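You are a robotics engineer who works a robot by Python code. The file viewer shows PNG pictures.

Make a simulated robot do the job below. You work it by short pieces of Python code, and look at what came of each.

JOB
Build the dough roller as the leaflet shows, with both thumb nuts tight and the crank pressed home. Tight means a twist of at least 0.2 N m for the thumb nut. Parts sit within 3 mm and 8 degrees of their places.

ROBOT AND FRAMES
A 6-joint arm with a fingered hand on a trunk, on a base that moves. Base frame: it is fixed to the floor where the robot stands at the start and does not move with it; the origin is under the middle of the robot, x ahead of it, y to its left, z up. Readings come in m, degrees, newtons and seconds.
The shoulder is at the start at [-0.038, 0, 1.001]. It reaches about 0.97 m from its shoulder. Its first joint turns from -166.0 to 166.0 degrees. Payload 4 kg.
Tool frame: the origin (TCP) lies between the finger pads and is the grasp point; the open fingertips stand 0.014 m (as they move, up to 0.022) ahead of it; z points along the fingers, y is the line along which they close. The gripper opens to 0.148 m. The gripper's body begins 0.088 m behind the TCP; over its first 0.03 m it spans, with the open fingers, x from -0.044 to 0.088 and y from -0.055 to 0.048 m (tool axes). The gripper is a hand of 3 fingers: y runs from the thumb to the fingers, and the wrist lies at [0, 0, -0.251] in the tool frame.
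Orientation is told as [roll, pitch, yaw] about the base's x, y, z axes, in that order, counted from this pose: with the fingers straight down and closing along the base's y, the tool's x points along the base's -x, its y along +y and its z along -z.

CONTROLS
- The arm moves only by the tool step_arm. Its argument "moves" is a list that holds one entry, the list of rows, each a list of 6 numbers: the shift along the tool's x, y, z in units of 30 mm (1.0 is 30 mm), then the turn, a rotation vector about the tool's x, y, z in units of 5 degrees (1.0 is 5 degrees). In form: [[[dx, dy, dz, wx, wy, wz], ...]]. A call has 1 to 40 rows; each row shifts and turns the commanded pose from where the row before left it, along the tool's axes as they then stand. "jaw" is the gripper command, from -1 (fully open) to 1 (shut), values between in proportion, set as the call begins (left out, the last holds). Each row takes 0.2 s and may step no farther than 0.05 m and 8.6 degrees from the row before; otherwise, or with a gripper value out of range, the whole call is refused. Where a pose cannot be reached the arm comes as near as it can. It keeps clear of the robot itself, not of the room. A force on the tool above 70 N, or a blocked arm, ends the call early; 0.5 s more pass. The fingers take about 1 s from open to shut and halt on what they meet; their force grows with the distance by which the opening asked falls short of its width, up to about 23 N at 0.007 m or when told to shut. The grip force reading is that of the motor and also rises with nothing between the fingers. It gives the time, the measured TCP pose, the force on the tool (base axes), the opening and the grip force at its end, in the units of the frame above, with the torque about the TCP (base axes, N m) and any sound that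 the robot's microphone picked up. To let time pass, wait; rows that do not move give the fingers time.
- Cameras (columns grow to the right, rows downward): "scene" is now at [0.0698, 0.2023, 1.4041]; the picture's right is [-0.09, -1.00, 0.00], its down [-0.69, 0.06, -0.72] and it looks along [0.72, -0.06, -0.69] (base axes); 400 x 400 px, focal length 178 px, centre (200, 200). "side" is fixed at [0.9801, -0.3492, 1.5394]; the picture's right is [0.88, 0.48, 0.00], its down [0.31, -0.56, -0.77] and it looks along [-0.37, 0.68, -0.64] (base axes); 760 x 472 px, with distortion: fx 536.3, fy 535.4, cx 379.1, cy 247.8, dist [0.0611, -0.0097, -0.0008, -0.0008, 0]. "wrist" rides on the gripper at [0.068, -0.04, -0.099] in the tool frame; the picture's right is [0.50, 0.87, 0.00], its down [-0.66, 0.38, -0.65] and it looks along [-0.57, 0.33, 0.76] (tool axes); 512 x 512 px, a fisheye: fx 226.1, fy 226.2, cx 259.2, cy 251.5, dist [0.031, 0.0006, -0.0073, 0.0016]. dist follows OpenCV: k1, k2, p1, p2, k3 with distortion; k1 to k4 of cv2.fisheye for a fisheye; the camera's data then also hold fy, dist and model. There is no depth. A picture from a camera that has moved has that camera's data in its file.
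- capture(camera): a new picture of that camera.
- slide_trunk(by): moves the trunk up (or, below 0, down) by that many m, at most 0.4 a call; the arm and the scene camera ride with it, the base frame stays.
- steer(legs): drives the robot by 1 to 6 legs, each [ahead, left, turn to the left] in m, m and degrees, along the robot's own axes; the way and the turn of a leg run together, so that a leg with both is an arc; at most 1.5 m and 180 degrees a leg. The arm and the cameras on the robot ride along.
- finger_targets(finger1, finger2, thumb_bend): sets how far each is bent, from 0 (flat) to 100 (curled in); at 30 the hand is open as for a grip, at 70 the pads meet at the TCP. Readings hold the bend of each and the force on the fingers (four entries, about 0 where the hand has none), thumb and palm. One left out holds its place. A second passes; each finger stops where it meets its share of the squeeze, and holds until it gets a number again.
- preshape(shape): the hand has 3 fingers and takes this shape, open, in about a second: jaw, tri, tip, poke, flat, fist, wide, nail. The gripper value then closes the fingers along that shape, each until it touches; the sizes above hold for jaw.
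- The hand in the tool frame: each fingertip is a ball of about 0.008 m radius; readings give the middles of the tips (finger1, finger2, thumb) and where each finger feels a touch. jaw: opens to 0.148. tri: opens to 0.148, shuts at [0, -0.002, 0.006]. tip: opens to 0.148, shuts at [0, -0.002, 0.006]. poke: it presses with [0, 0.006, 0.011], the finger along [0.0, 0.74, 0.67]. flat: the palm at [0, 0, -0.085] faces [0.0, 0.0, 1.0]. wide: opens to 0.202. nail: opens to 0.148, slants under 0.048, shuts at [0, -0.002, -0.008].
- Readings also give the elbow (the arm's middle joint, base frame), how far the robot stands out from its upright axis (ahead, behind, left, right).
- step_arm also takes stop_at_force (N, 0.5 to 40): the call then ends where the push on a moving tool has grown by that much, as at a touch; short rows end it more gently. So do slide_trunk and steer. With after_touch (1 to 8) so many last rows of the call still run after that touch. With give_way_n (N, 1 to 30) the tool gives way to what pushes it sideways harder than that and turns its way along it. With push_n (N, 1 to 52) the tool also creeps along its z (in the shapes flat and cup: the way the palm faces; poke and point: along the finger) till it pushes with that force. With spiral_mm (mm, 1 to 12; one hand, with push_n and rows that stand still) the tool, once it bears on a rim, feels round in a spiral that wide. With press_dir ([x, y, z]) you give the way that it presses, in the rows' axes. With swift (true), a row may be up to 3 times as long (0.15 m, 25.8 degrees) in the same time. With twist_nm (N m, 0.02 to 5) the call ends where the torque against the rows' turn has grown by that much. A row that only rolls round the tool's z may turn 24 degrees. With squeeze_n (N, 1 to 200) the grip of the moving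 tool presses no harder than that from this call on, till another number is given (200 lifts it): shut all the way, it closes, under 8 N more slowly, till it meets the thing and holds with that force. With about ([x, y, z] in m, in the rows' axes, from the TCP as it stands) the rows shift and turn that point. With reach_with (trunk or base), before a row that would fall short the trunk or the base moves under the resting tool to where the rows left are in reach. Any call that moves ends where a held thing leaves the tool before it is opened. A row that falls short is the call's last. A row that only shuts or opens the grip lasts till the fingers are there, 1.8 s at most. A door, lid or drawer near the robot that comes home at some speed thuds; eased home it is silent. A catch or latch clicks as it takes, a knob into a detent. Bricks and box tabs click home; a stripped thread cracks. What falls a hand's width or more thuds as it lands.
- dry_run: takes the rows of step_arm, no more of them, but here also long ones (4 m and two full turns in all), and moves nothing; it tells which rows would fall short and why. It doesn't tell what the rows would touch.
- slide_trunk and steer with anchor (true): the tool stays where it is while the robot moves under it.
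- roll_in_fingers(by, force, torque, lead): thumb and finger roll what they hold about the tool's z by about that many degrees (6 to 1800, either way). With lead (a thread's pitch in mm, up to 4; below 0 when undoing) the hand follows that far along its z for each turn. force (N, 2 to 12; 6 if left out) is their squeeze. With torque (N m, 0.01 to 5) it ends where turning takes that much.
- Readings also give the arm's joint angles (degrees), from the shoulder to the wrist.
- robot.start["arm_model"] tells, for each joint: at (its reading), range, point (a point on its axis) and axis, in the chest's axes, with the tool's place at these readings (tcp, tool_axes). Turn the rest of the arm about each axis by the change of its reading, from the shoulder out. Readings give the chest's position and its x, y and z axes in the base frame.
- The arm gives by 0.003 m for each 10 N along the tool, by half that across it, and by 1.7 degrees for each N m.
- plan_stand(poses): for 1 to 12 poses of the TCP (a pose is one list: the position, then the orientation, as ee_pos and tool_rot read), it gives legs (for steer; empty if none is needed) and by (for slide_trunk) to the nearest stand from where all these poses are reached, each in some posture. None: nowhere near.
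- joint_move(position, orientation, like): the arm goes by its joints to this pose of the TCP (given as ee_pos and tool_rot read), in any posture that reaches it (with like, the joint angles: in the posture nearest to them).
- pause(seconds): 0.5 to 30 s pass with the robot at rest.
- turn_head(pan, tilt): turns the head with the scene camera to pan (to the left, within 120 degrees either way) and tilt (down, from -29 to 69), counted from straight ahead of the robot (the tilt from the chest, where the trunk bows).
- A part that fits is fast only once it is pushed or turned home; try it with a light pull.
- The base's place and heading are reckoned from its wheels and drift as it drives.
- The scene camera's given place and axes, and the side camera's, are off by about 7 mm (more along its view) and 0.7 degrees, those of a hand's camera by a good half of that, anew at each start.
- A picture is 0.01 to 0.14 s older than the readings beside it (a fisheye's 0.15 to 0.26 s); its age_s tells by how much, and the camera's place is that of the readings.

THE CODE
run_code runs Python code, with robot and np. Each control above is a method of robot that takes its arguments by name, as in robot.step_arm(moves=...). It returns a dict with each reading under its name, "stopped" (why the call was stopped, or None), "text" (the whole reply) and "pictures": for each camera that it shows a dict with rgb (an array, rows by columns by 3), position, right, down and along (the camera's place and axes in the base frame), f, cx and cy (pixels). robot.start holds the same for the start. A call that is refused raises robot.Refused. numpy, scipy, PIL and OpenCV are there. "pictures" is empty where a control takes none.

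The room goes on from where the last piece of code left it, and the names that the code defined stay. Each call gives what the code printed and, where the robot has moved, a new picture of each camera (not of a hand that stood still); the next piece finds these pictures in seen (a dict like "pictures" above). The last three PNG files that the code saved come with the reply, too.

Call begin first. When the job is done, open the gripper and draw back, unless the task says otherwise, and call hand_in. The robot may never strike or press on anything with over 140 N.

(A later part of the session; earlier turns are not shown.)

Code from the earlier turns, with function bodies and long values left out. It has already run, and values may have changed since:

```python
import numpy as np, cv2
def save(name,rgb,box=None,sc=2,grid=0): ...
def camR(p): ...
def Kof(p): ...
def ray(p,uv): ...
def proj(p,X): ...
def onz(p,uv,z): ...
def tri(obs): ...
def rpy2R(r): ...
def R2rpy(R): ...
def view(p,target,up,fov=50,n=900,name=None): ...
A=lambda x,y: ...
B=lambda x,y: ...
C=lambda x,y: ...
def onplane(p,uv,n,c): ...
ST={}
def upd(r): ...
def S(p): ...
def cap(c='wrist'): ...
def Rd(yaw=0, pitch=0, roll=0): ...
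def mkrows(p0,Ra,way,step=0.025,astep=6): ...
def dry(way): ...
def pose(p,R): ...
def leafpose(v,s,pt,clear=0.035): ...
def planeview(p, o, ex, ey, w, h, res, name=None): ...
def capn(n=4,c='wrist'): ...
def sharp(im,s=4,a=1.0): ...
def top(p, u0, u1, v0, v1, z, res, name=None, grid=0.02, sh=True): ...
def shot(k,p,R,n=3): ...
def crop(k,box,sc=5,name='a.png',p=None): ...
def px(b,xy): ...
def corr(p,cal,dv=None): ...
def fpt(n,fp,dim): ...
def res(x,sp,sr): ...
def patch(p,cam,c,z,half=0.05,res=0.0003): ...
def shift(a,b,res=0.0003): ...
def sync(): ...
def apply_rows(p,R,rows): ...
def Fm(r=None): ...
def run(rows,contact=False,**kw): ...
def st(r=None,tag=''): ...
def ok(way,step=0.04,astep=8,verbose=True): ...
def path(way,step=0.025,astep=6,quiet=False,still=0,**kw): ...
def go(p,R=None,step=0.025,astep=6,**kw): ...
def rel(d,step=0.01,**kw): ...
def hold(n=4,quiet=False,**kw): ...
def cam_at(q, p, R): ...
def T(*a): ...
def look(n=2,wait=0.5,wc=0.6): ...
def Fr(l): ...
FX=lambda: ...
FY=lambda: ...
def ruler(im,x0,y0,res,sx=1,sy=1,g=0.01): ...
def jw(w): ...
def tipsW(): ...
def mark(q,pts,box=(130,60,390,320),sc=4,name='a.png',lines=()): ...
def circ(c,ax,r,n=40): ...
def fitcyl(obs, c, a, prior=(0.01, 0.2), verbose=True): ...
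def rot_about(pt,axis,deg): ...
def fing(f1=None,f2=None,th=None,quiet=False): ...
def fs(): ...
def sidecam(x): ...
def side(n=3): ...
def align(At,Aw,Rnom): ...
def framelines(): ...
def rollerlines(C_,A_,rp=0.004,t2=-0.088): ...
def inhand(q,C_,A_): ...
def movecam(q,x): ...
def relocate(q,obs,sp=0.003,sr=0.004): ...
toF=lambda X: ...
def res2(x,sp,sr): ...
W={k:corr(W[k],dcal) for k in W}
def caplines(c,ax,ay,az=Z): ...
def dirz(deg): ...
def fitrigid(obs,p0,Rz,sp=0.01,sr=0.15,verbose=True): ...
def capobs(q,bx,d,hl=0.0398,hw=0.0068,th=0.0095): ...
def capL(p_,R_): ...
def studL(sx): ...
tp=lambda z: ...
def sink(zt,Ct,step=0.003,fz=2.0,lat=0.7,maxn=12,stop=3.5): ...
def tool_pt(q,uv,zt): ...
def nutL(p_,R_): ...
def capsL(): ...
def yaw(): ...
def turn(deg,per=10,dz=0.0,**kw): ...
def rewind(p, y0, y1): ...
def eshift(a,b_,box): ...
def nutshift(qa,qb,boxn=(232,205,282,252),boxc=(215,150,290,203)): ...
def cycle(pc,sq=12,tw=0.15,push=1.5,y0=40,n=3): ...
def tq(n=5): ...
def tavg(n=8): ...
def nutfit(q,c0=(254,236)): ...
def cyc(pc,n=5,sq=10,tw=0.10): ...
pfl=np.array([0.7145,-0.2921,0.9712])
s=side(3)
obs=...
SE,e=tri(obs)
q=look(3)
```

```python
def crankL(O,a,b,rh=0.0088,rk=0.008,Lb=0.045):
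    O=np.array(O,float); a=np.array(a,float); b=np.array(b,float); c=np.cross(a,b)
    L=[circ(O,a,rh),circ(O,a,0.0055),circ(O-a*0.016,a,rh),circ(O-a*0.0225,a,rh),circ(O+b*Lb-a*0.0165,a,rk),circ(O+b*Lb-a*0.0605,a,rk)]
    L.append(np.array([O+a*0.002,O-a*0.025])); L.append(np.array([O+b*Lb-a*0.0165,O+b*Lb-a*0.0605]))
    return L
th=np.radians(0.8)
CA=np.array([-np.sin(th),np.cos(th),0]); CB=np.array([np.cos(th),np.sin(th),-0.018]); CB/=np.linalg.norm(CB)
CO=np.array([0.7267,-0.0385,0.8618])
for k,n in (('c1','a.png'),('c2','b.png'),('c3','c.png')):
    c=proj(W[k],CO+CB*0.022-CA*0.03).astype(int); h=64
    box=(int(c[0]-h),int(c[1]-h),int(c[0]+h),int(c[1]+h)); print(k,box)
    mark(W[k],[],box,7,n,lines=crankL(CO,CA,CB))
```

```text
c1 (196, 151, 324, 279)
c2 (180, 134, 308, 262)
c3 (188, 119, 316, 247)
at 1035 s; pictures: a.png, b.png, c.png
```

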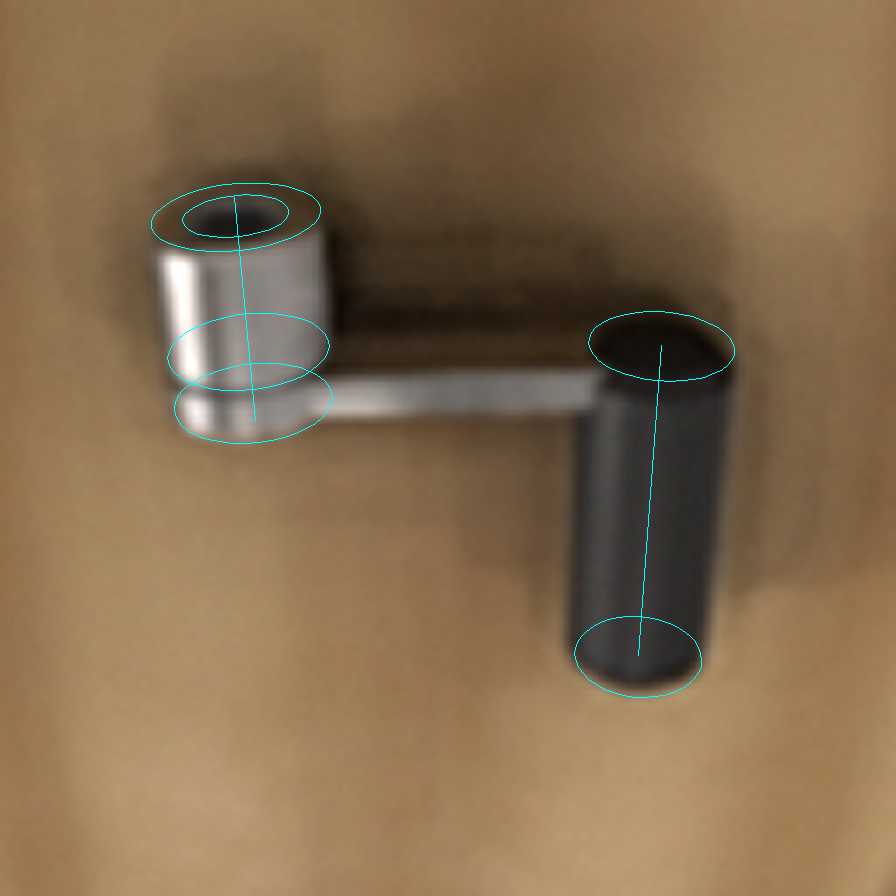

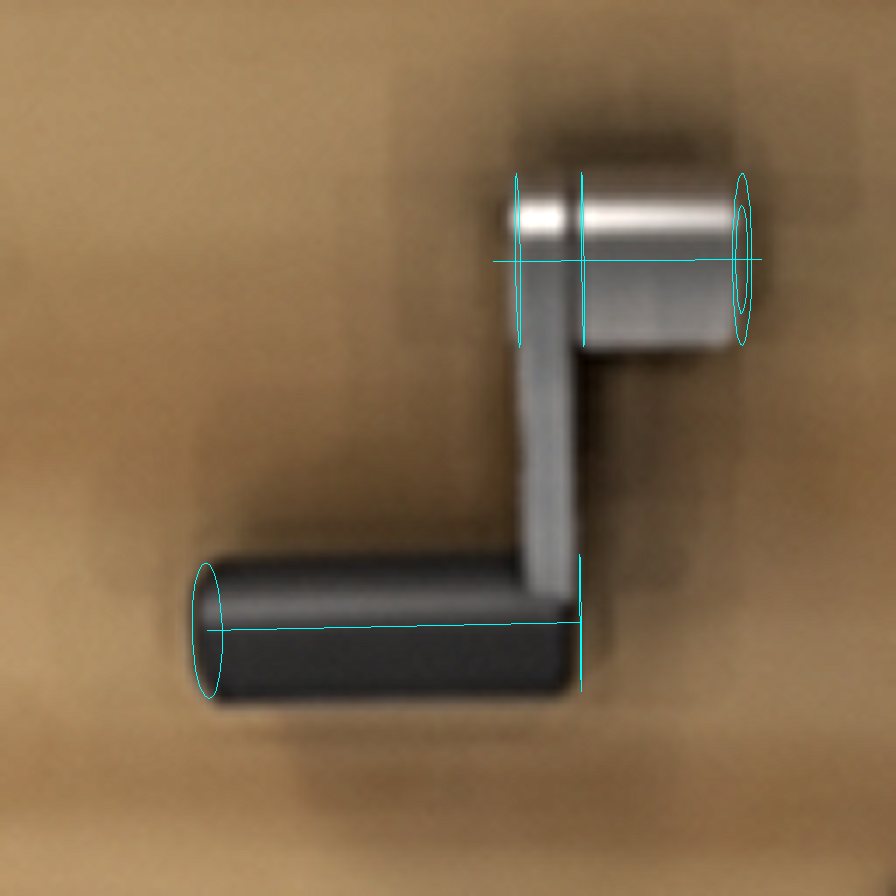

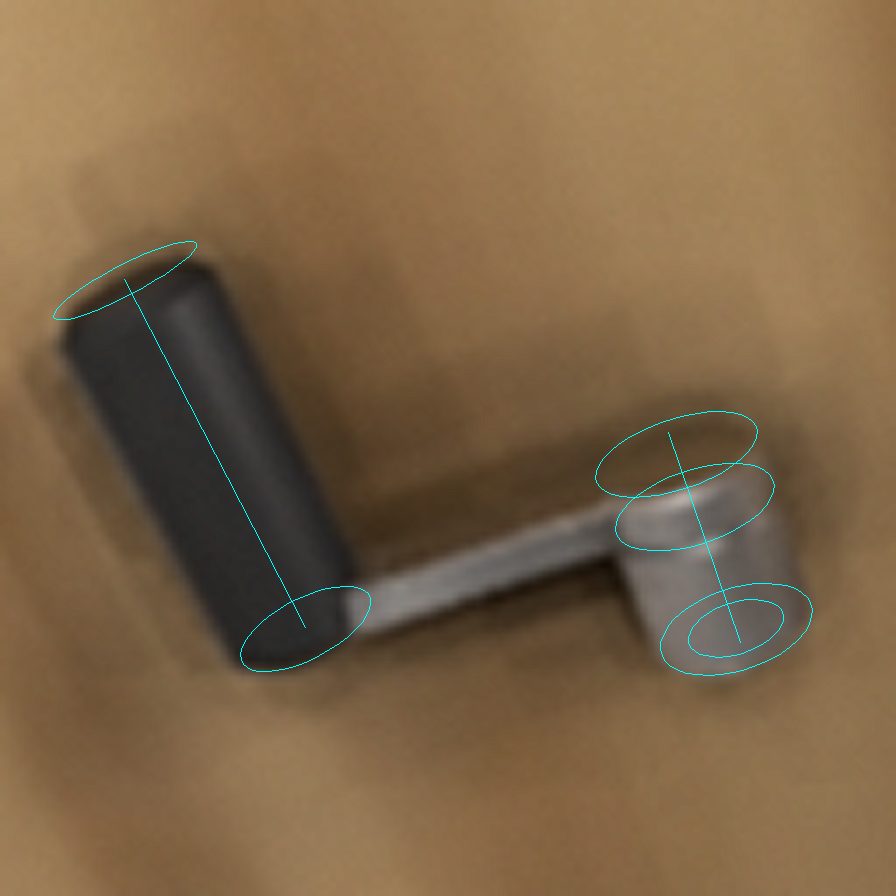

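```python
def crankL(O,a,b,rh=0.0088,rk=0.0084,Lb=0.045):
    O=np.array(O,float); a=np.array(a,float); b=np.array(b,float); c=np.cross(a,b)
    L=[circ(O,a,rh),circ(O,a,0.0055),circ(O-a*0.0165,a,rh),circ(O-a*0.0225,a,rh),circ(O+b*Lb-a*0.0168,a,rk),circ(O+b*Lb-a*0.0595,a,rk)]
    L.append(np.array([O+a*0.002,O-a*0.025])); L.append(np.array([O+b*Lb-a*0.0168,O+b*Lb-a*0.0595]))
    return L
CO=np.array([0.7267,-0.0388,0.8618]); CB=np.array([np.cos(th),np.sin(th),-0.007])
HC=CO+CB*0.045-CA*0.0382; print(HC)
hold(4,jaw=jw(0.05),quiet=True)
pg=HC+CB*0.007; Rg=Rd(-89.2)
path([(np.r_[pg[:2],0.915],Rd(-30)),(np.r_[pg[:2],0.915],Rg),(np.r_[pg[:2],0.890],Rg)])
q=look(3); W['c4']=q
mark(q,[HC],(170,130,330,290),6,'a.png',lines=crankL(CO,CA,CB))
```

```text
[ 0.7722 -0.0764  0.8615]
 c [ 0.7794 -0.0764  0.89  ] p-c [ 1.2 -0.9 -0.1] ypr [-89.3   0.2  -0.3] F [ 0.2  0.7 -0.4] T [-0.   -0.01 -0.04] w 0.0505 gf 0.1
at 1042 s; pictures: scene, wrist, side, a.png
```

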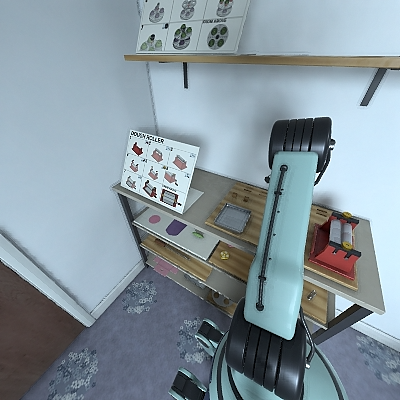

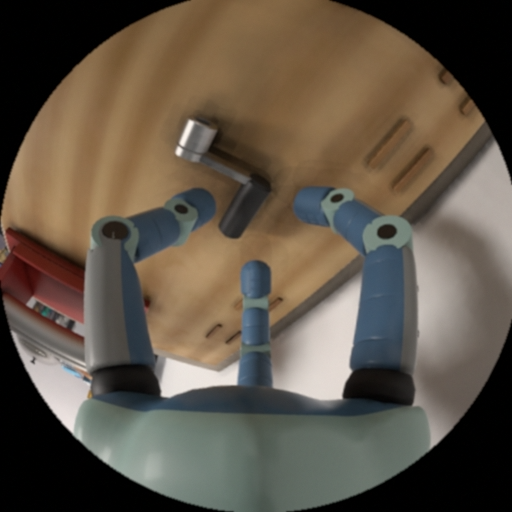

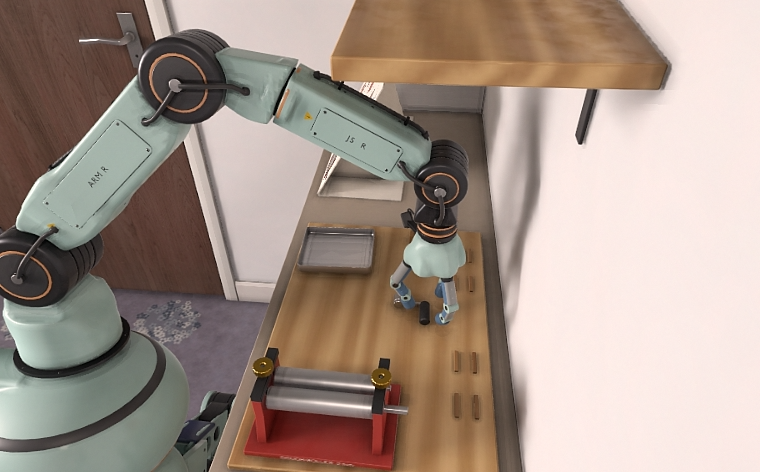

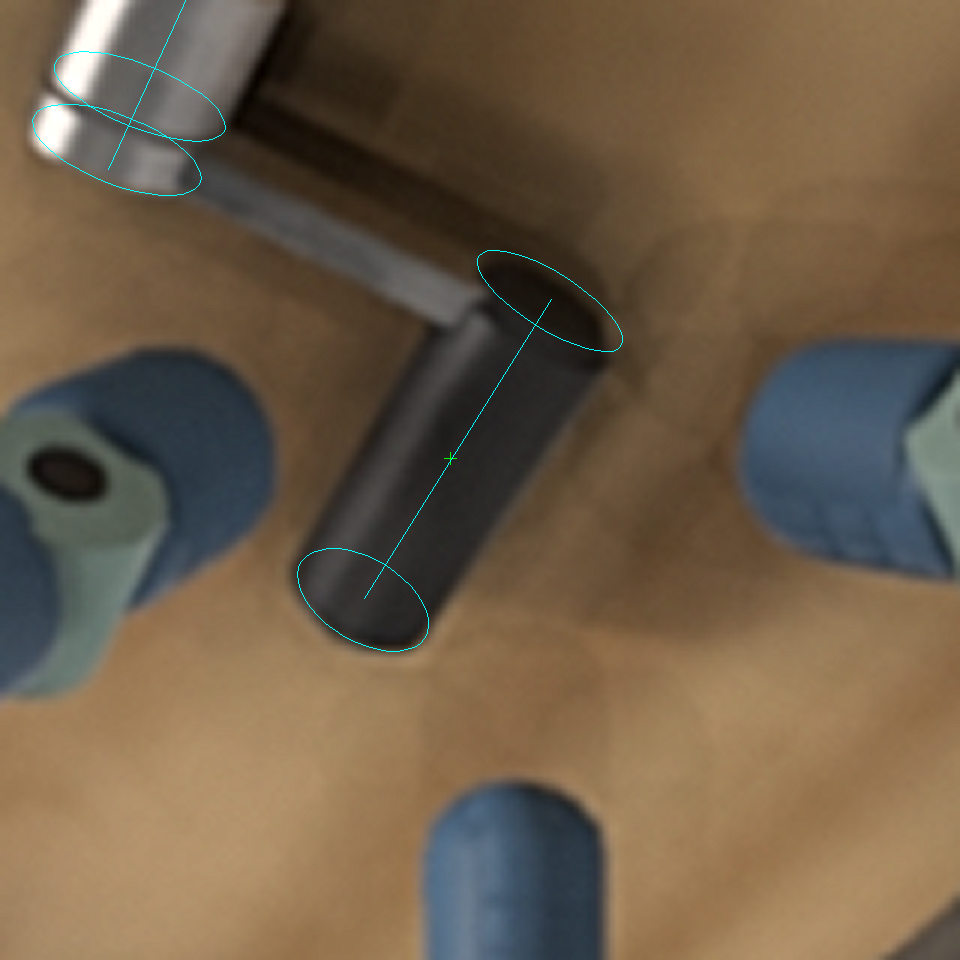

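```python
go(np.r_[pg[:2],0.872],Rg,step=0.005,stop_at_force=3,quiet=True)
for z in (0.870,0.869,0.868,0.867,0.866):
    go(np.r_[pg[:2],z],Rg,quiet=True,contact=True); print(z,ST['p']); tq(3)
    if ST['r'].get('touch') and any(t for t in ST['r']['touch']): break
zt=z
go(np.r_[pg[:2],zt+0.0011],Rg,quiet=True,contact=True)
for w in (0.038,0.032,0.028,0.024,0.020):
    hold(4,jaw=jw(w),quiet=True,squeeze_n=8); fs()
tq(2)
q=look(3); W['c5']=q
mark(q,[HC],(150,100,330,290),5,'a.png',lines=crankL(CO,CA,CB))
```

```text
0.87 [ 0.7805 -0.0775  0.8713]
   Tz 0.050 F [-0.1 -0.3  0.1] ff [0.0, 0.1, 0.1, 0.1, 0.0, 0.0] touch None yaw -89.4
0.869 [ 0.7802 -0.0763  0.8702]
   Tz -0.030 F [ 0.3 -0.2  0.1] ff [0.0, 0.0, 0.1, 0.0, 0.0, 0.1] touch None yaw -89.4
0.868 [ 0.7803 -0.0765  0.8699]
   Tz -0.010 F [0.2 0.1 1.8] ff [0.5, 1.0, 0.0, 0.1, 0.0, 0.1] touch [[0.0293, 0.0146, 0.0149], [-0.0286, 0.0135, 0.0149], None] yaw -89.4
   bend [60.0, 60.0, 60.0] ff [0.0, 0.0, 0.1, 0.0, 0.7, 0.1] tips [[24.4, 13.9, 5.8], [-23.8, 13.3, 6.4], [-0.2, -26.6, 6.4]] F [-0.1  0.1  0.5]
   bend [63.0, 63.0, 61.0] ff [0.1, 0.1, 0.0, 0.0, 0.4, 0.1] tips [[17.7, 11.3, 5.6], [-19.3, 11.6, 5.2], [-0.5, -21.3, 5.0]] F [-0.  -0.3  0.5]
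   bend [64.0, 64.0, 62.0] ff [0.5, 0.5, 0.1, 0.0, 1.0, 0.0] tips [[16.2, 11.2, 4.9], [-16.7, 11.1, 5.5], [0.3, -20.8, 5.8]] F [-0.2  0.   0.7]
   bend [67.0, 67.0, 63.0] ff [2.4, 2.8, 0.0, 0.0, 5.3, 0.0] tips [[12.1, 8.3, 3.3], [-11.6, 9.6, 3.6], [-0.6, -20.3, 4.8]] F [0.  0.2 0.9]
   bend [68.0, 68.0, 63.0] ff [3.5, 3.2, 0.0, 0.1, 7.9, 0.0] tips [[11.5, 9.6, 2.4], [-10.7, 9.4, 3.2], [0.1, -19.6, 5.9]] F [-0.7 -0.2  1.6]
   Tz 0.010 F [-1.3  0.3  2. ] ff [3.5, 3.2, 0.1, 0.1, 8.0, 0.0] touch [[0.0101, 0.003, 0.0056], [-0.011, 0.0025, 0.005], [-0.0001, -0.0142, 0.0077]] yaw -89.4
at 1056 s; pictures: scene, wrist, side, a.png
```

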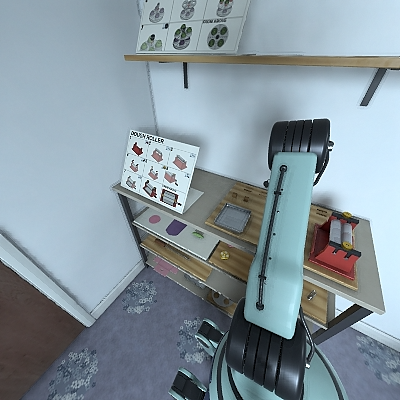

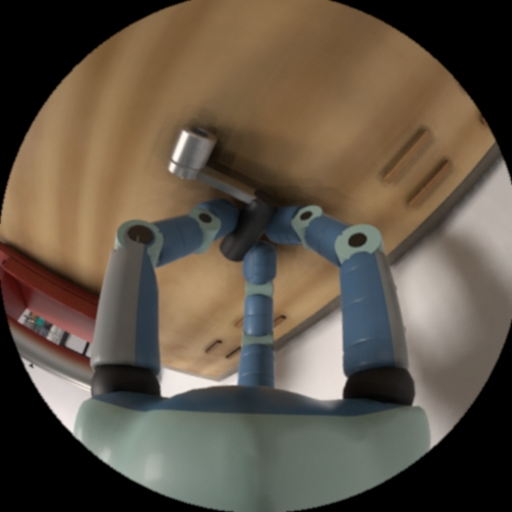

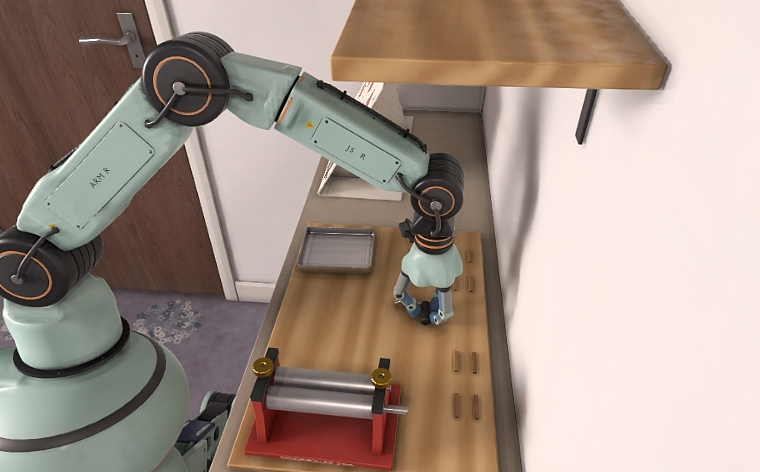

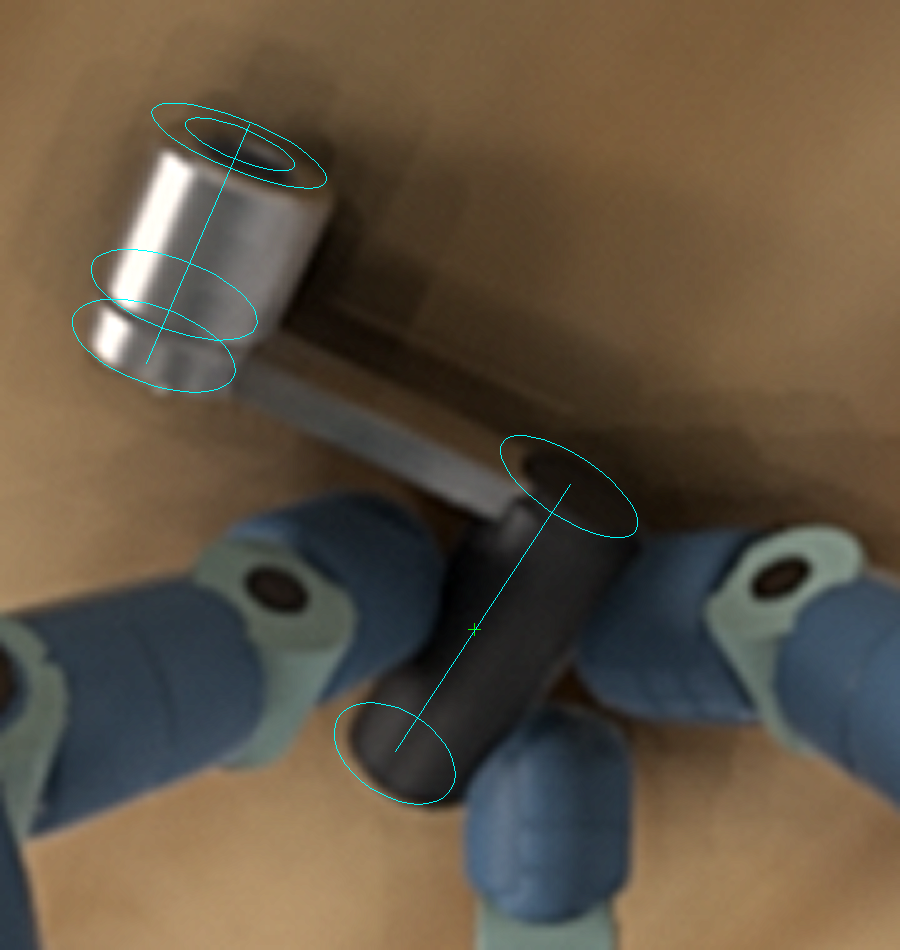

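```python
hold(5,jaw=jw(0.029),quiet=True); fs()
rel([0,0,-0.0014],contact=True,quiet=True); tq(3)
for w in (0.025,0.021):
    hold(4,jaw=jw(w),quiet=True,squeeze_n=9); fs()
hold(4,jaw=jw(0.017),quiet=True); fs(); tq(2)
rel([0,0,0.006],step=0.002,contact=True); tq(5)
q=look(3); W['c6']=q
dz=np.array([0,0,0.005])
mark(q,[],(150,100,330,290),5,'a.png',lines=crankL(CO+dz,CA,CB))
s=side(3); mark(s,[],(375,275,455,345),10,'b.png',lines=crankL(CO+dz,CA,CB))
```

```text
bend [62.0, 62.0, 62.0] ff [0.4, 0.1, 0.0, 0.0, 0.2, 0.0] tips [[20.2, 11.2, 6.2], [-20.5, 12.2, 6.6], [0.0, -22.5, 5.7]] F [-0.3 -0.1  1.1]
   Tz 0.000 F [ 0.3 -0.1  2.3] ff [0.8, 1.6, 0.0, 0.0, 0.3, 0.0] touch [[0.02, 0.008, 0.0139], [-0.0195, 0.0086, 0.0142], None] yaw -89.4
   bend [67.0, 67.0, 62.0] ff [2.4, 2.4, 0.1, 0.1, 5.0, 0.0] tips [[12.6, 9.1, 4.2], [-12.7, 9.3, 4.7], [0.1, -21.0, 4.8]] F [ 0.1 -0.2  1.4]
   bend [69.0, 69.0, 63.0] ff [3.9, 3.7, 0.0, 0.0, 8.3, 0.1] tips [[10.3, 8.6, 2.8], [-9.6, 9.1, 3.0], [-1.1, -19.7, 5.0]] F [-0.3 -0.1  0.6]
   bend [69.0, 69.0, 63.0] ff [3.9, 3.7, 0.0, 0.0, 8.3, 0.0] tips [[10.3, 8.6, 2.8], [-9.6, 9.1, 3.0], [-1.1, -19.7, 5.0]] F [-0.3 -0.1  0.5]
   Tz 0.000 F [-0.5 -0.   0.8] ff [3.9, 3.7, 0.1, 0.1, 8.2, 0.1] touch [[0.0098, 0.0033, 0.0043], [-0.0101, 0.0035, 0.004], [-0.0001, -0.0156, 0.0061]] yaw -89.4
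 c [ 0.7792 -0.0763  0.8737] p-c [ 0.7 -1.1 -0.8] ypr [-89.4  -0.3   0.1] F [-0.2  0.4 -1. ] T [ 0.06 -0.01 -0.02] w 0.0249 gf 8.8 
    {'touch': [[0.0099, 0.0024, 0.0035], [-0.0103, 0.0035, 0.0038], [-0.0005, -0.0153, 0.0069]]}
   Tz 0.000 F [ 0.1  0.  -0.9] ff [3.6, 3.8, 0.0, 0.0, 7.5, 0.0] touch [[0.0095, 0.0029, 0.0047], [-0.01, 0.0026, 0.0039], [-0.0001, -0.0151, 0.0058]] yaw -89.4
at 1065 s; pictures: scene, wrist, side, a.png, b.png
```

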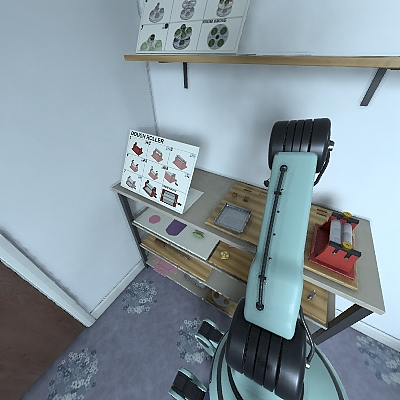

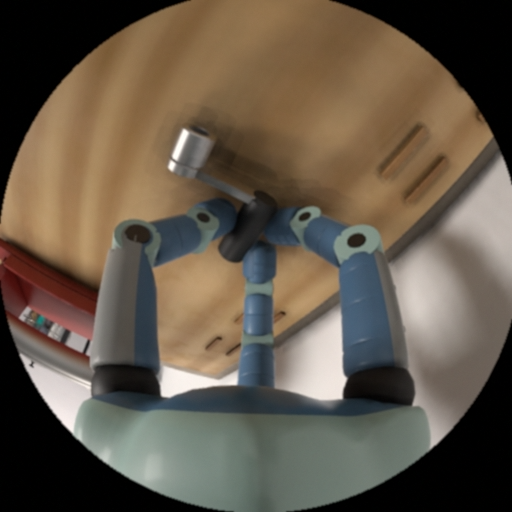

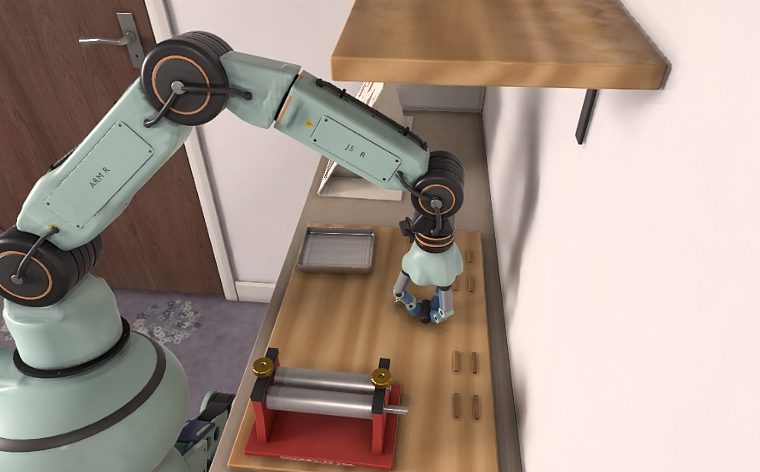

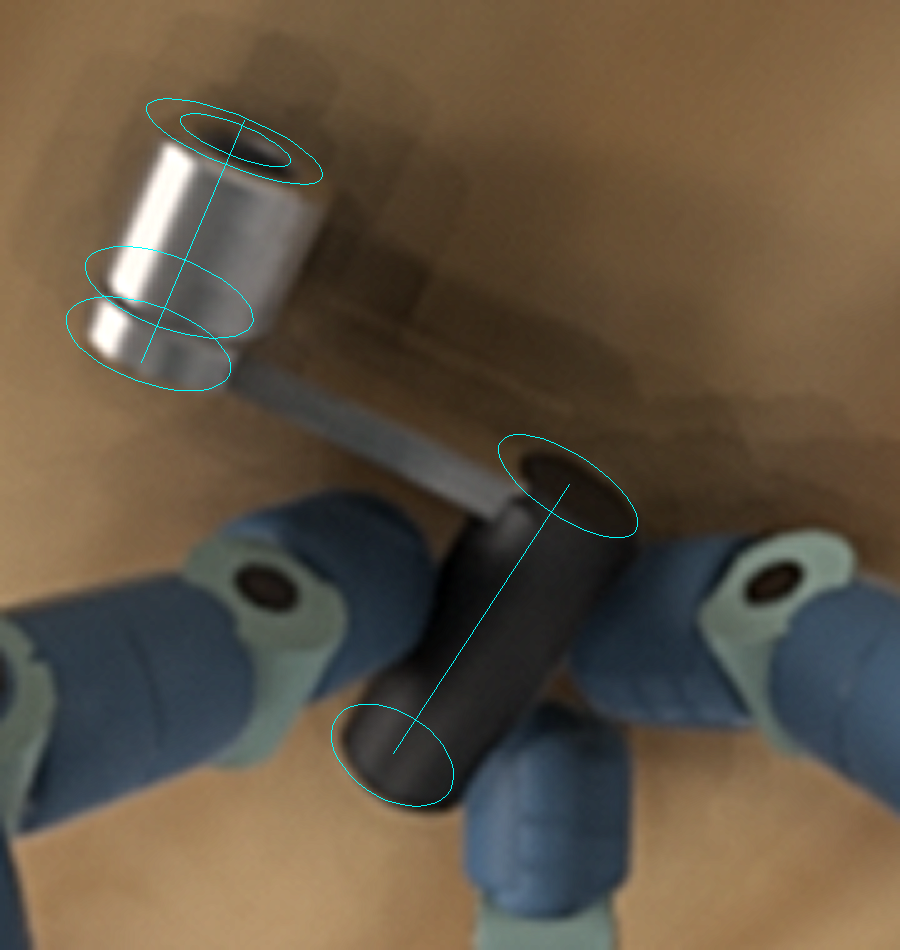

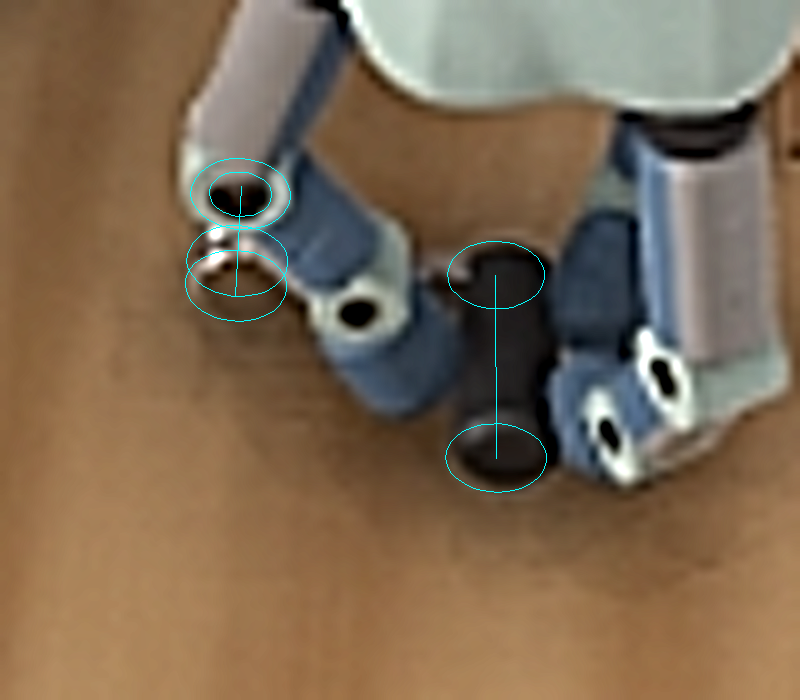

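```python
upd(robot.pause(seconds=3)); q=look(3)
def shift(qa,qb,box):
    g=lambda q_:cv2.resize(q_['rgb'][box[1]:box[3],box[0]:box[2]].mean(2).astype(np.float32),None,fx=4,fy=4,interpolation=cv2.INTER_CUBIC)
    Wm=np.eye(2,3,dtype=np.float32); cc,Wm=cv2.findTransformECC(g(qa),g(qb),Wm,cv2.MOTION_TRANSLATION,(3,200,1e-6),None,5); return Wm[:,2]/4
print('creep px',shift(W['c6'],q,(165,125,215,180)))
path([(np.array([0.779,-0.076,0.90]),Rg),(np.array([0.785,-0.12,0.925]),Rd(-45)),(np.array([0.803,-0.18,0.930]),Rd(-2.1)),(np.array([0.806,-0.261,0.930]),Rd(-2.1))])
tq(2)
q=look(3); W['c7']=q; s=side(4); W['c7s']=s
q6=W['c6']; Ot=q6['Rt'].T@(CO+dz+[0.0012,-0.0005,0]-q6['tcp']); At=q6['Rt'].T@CA; Bt=q6['Rt'].T@CB; print(Ot,At,Bt)
cl=lambda q_:crankL(q_['tcp']+q_['Rt']@Ot,q_['Rt']@At,q_['Rt']@Bt)
shL=[circ(SE,FX(),0.005),circ(SE-FX()*0.031,FX(),0.005)]
mark(q,[],(140,70,300,270),5,'a.png',lines=cl(q)+shL)
mark(s,[],(380,360,470,440),10,'b.png',lines=cl(q)+shL)
```

```text
creep px [ 0.0017 -0.0143]
 c [ 0.8061 -0.2612  0.9297] p-c [ 0.3 -1.4 -1.6] ypr [-2.5 -0.1  0.2] F [-0.6 -0.3 -0.8] T [-0.01  0.01 -0.03] w 0.0244 gf 9.2 
    {'touch': [[0.0088, 0.0024, 0.0036], [-0.0096, 0.0031, 0.0038], [-0.0006, -0.0156, 0.0061]]}
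   Tz 0.000 F [-0.  -0.  -0.4] ff [3.6, 3.8, 0.1, 0.0, 7.4, 0.0] touch [[0.0091, 0.0031, 0.0042], [-0.0105, 0.0023, 0.0041], [0.0001, -0.0155, 0.0064]] yaw -2.5
[ 0.0379 -0.0509  0.0066] [ 1.     -0.0014  0.0007] [0.0014 1.     0.0091]
at 1075 s; pictures: scene, wrist, side, a.png, b.png
```

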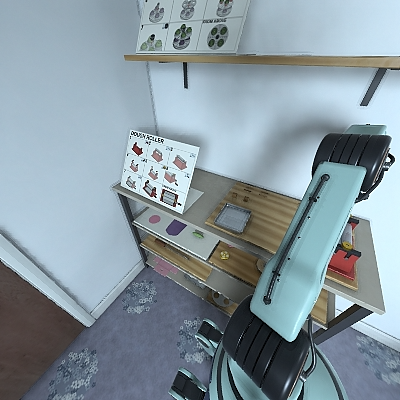

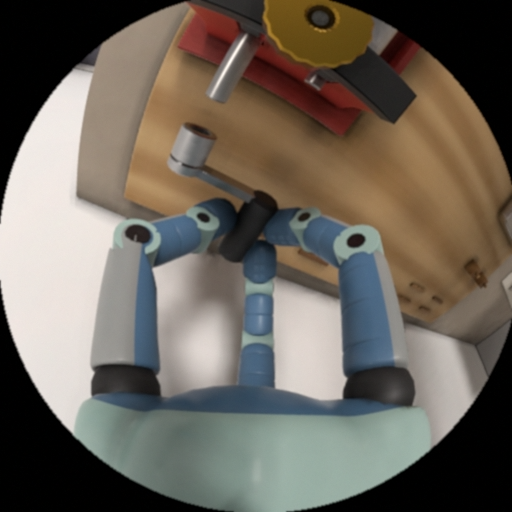

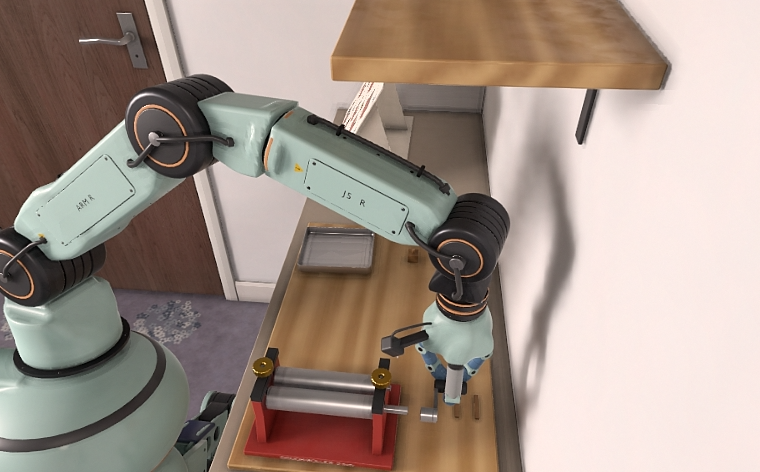

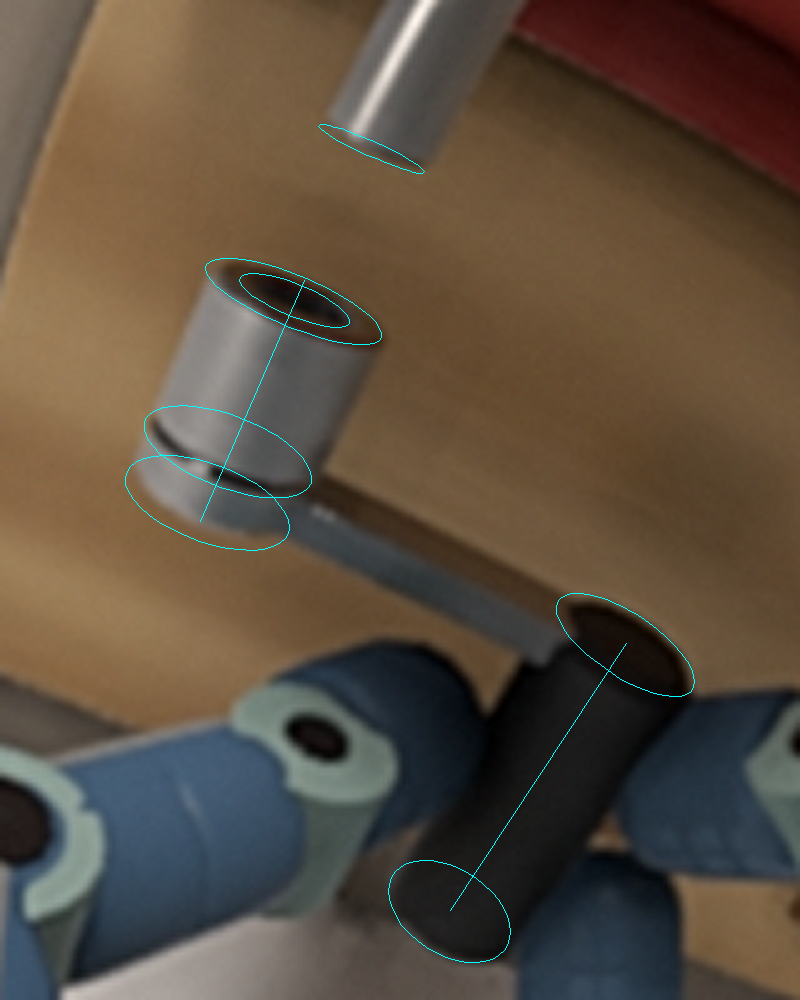

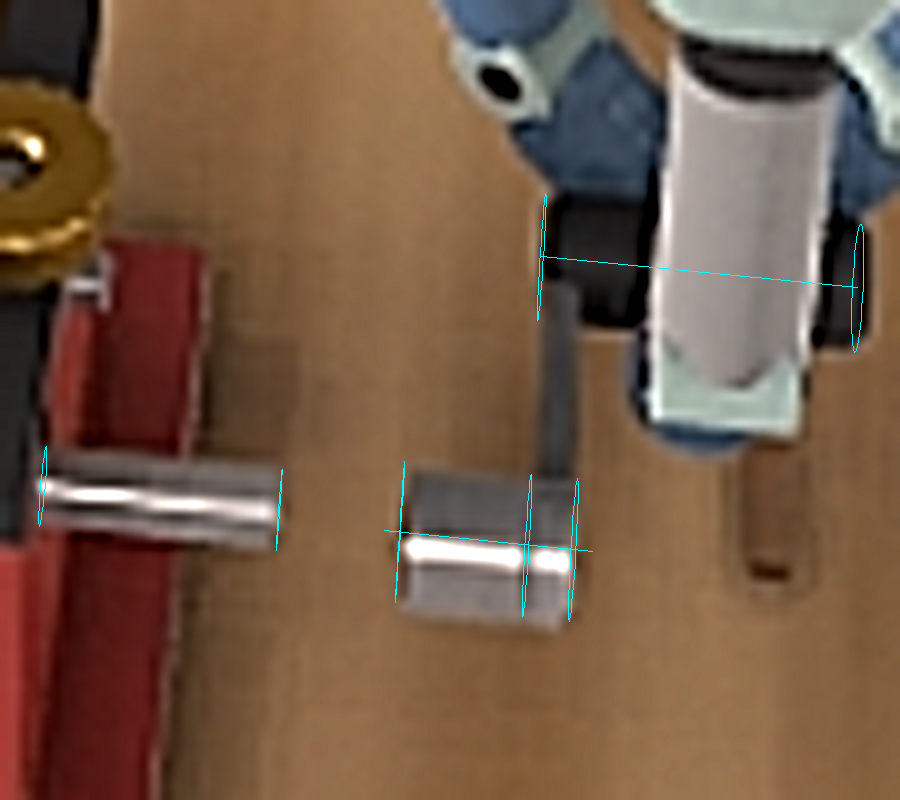

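```python
Oh,e1=tri([(q,px((140,70,5),(294,300))),(s,px((380,360,10),(402,540)))])
Se,e2=tri([(q,px((140,70,5),(375,146))),(s,px((380,360,10),(279,508)))])
print(toF(Oh),e1,toF(Se),e2)
d=toF(Se)-toF(Oh); print(d)
mv=FX()*(d[0]+0.003)+FY()*d[1]+np.array([0,0,d[2]])
go(ST['cp']+mv,Rd(-1.8),step=0.004,stop_at_force=2.5)
tq(2)
q=look(3); W['c8']=q; s=side(4); W['c8s']=s
mark(q,[],(160,90,250,190),9,'a.png',lines=cl(q)+shL)
mark(s,[],(385,385,435,435),18,'b.png',lines=[])
```

```text
[ 0.131  -0.0184  0.9211] [[0.0, -0.1], [0.0, -0.0]] [ 0.1145 -0.0175  0.9239] [[-0.1, 0.3], [-0.1, 0.0]]
[-0.0164  0.0009  0.0029]
 c [ 0.7927 -0.2597  0.9326] p-c [-0.   0.6  0.3] ypr [-2.  -0.1  0.1] F [-0.3  0.3 -0.1] T [0.04 0.   0.  ] w 0.0244 gf 9.1 
    {'touch': [[0.0081, 0.0029, 0.0036], [-0.0093, 0.002, 0.0044], [0.0003, -0.0152, 0.0058]]}
   Tz 0.000 F [ 0.1 -0.2 -0.3] ff [3.6, 3.8, 0.0, 0.0, 7.3, 0.0] touch [[0.0095, 0.0031, 0.0041], [-0.01, 0.003, 0.0036], [0.0004, -0.0148, 0.0068]] yaw -2.0
at 1077 s; pictures: scene, wrist, side, a.png, b.png
```

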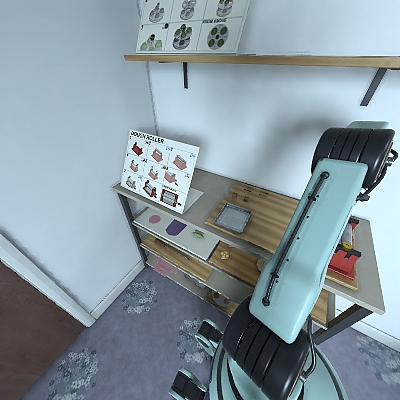

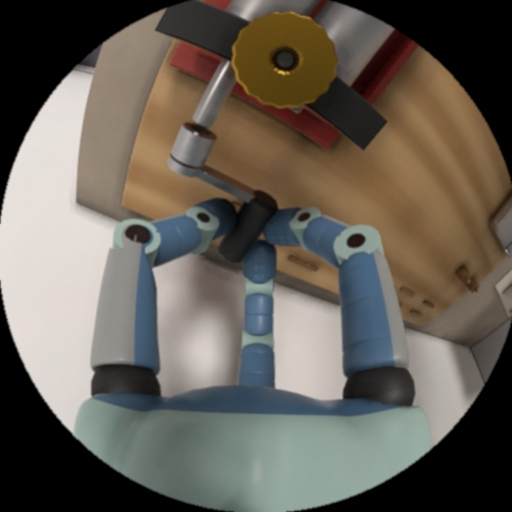

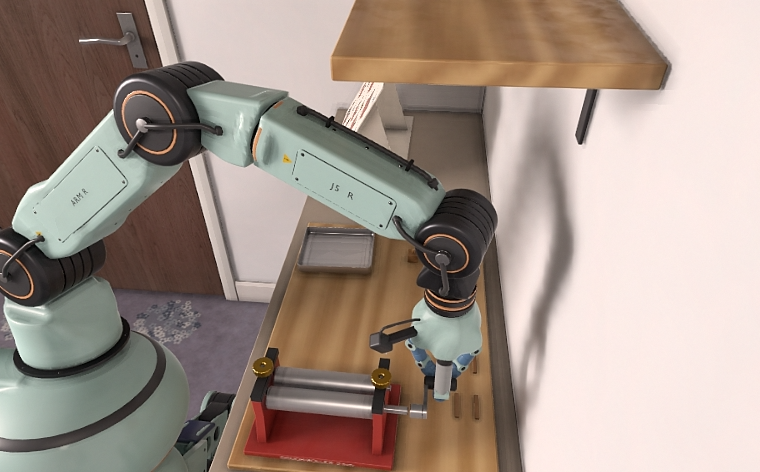

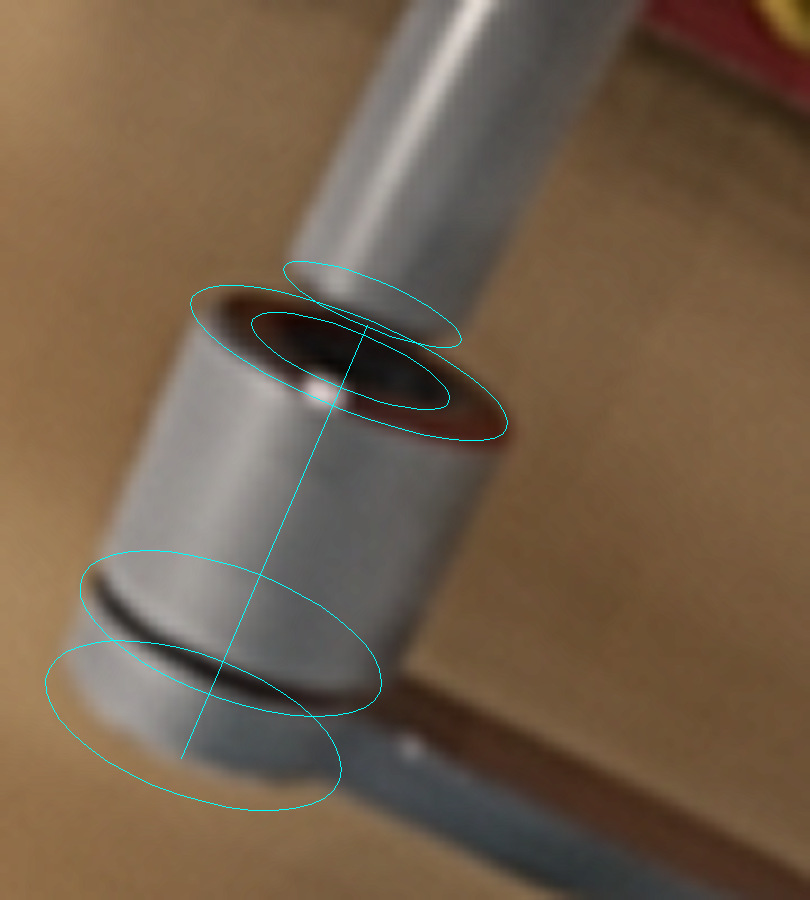

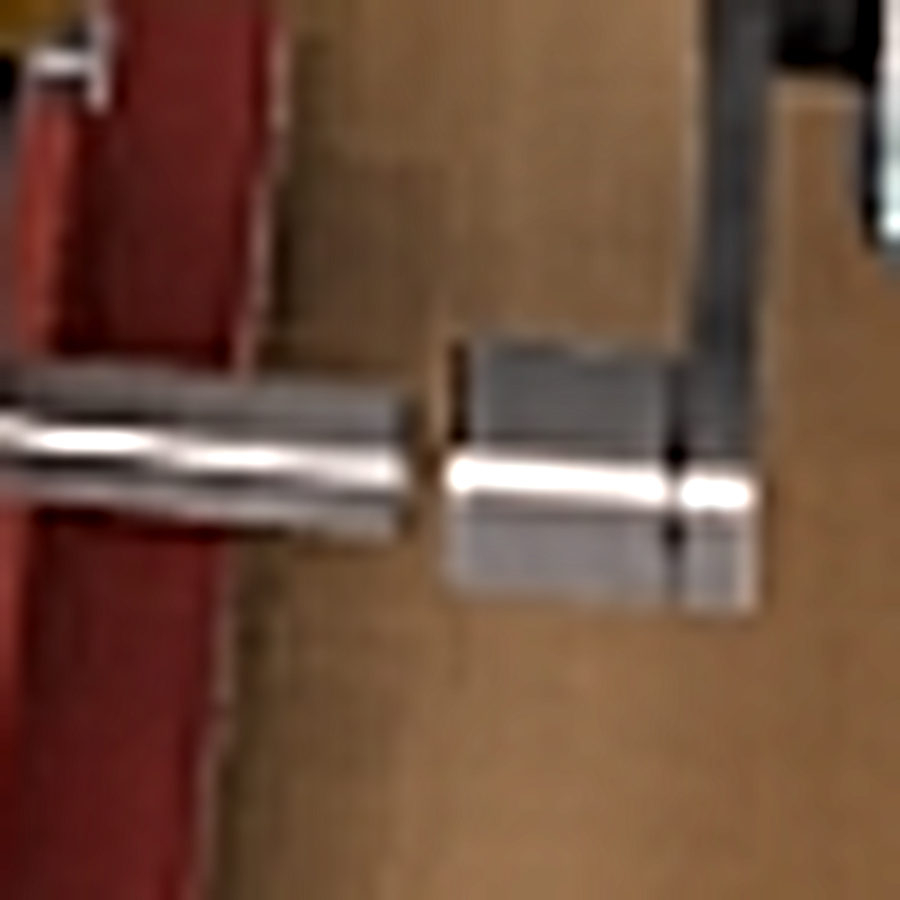

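```python
c0=ST['cp'].copy()+np.array([0,-0.0003,0]); Rc=ST['cR'].copy()
def F3(n=4):
    r=hold(n,quiet=True); F=Fm(); return F
for k in range(1,14):
    go(c0-FX()*0.0015*k,Rc,quiet=True,contact=True); F=F3()
    print('in %.1f'%(1.5*k-3),np.round(F,1),ST['r']['finger forces'])
    if F[0]>2.5 or abs(F[1])>2.5 or abs(F[2]+0.6)>2.5: break
q=look(3); W['c9']=q; s=side(4); W['c9s']=s
mark(q,[],(140,70,300,270),5,'a.png',lines=cl(q)+shL)
mark(s,[],(370,375,440,435),13,'b.png',lines=[])
```

```text
in -1.5 [-0.1 -0.2 -0.4] [3.7, 3.8, 0.0, 0.0, 7.3, 0.1]
in 0.0 [-0.3 -0.4 -0.5] [3.7, 3.8, 0.0, 0.0, 7.2, 0.1]
in 1.5 [-0.1 -0.  -0.2] [3.4, 3.8, 0.0, 0.1, 7.2, 0.0]
in 3.0 [-0.2 -0.1 -0.7] [3.5, 3.6, 0.1, 0.1, 7.1, 0.1]
in 4.5 [ 0.1 -0.5 -0.8] [3.3, 3.8, 0.1, 0.1, 7.1, 0.0]
in 6.0 [-0.  -0.4 -0.6] [3.4, 3.8, 0.1, 0.0, 7.3, 0.0]
in 7.5 [ 0.2 -0.2 -0.8] [3.2, 3.8, 0.0, 0.0, 7.3, 0.0]
in 9.0 [-0.1  0.2 -0.6] [3.6, 3.8, 0.0, 0.0, 6.9, 0.0]
in 10.5 [ 0.  -0.2 -0.4] [3.6, 3.6, 0.1, 0.0, 7.0, 0.1]
in 12.0 [ 0.   0.4 -0.4] [3.8, 3.6, 0.0, 0.0, 7.0, 0.0]
in 13.5 [ 0.2  0.2 -0.4] [3.8, 3.5, 0.2, 0.1, 7.0, 0.0]
in 15.0 [ 0.1 -0.  -0.2] [3.7, 3.6, 0.1, 0.0, 7.1, 0.1]
in 16.5 [ 0.2  0.5 -0.4] [3.9, 3.8, 0.0, 0.0, 7.1, 0.0]
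at 1096 s; pictures: scene, wrist, side, a.png, b.png
```

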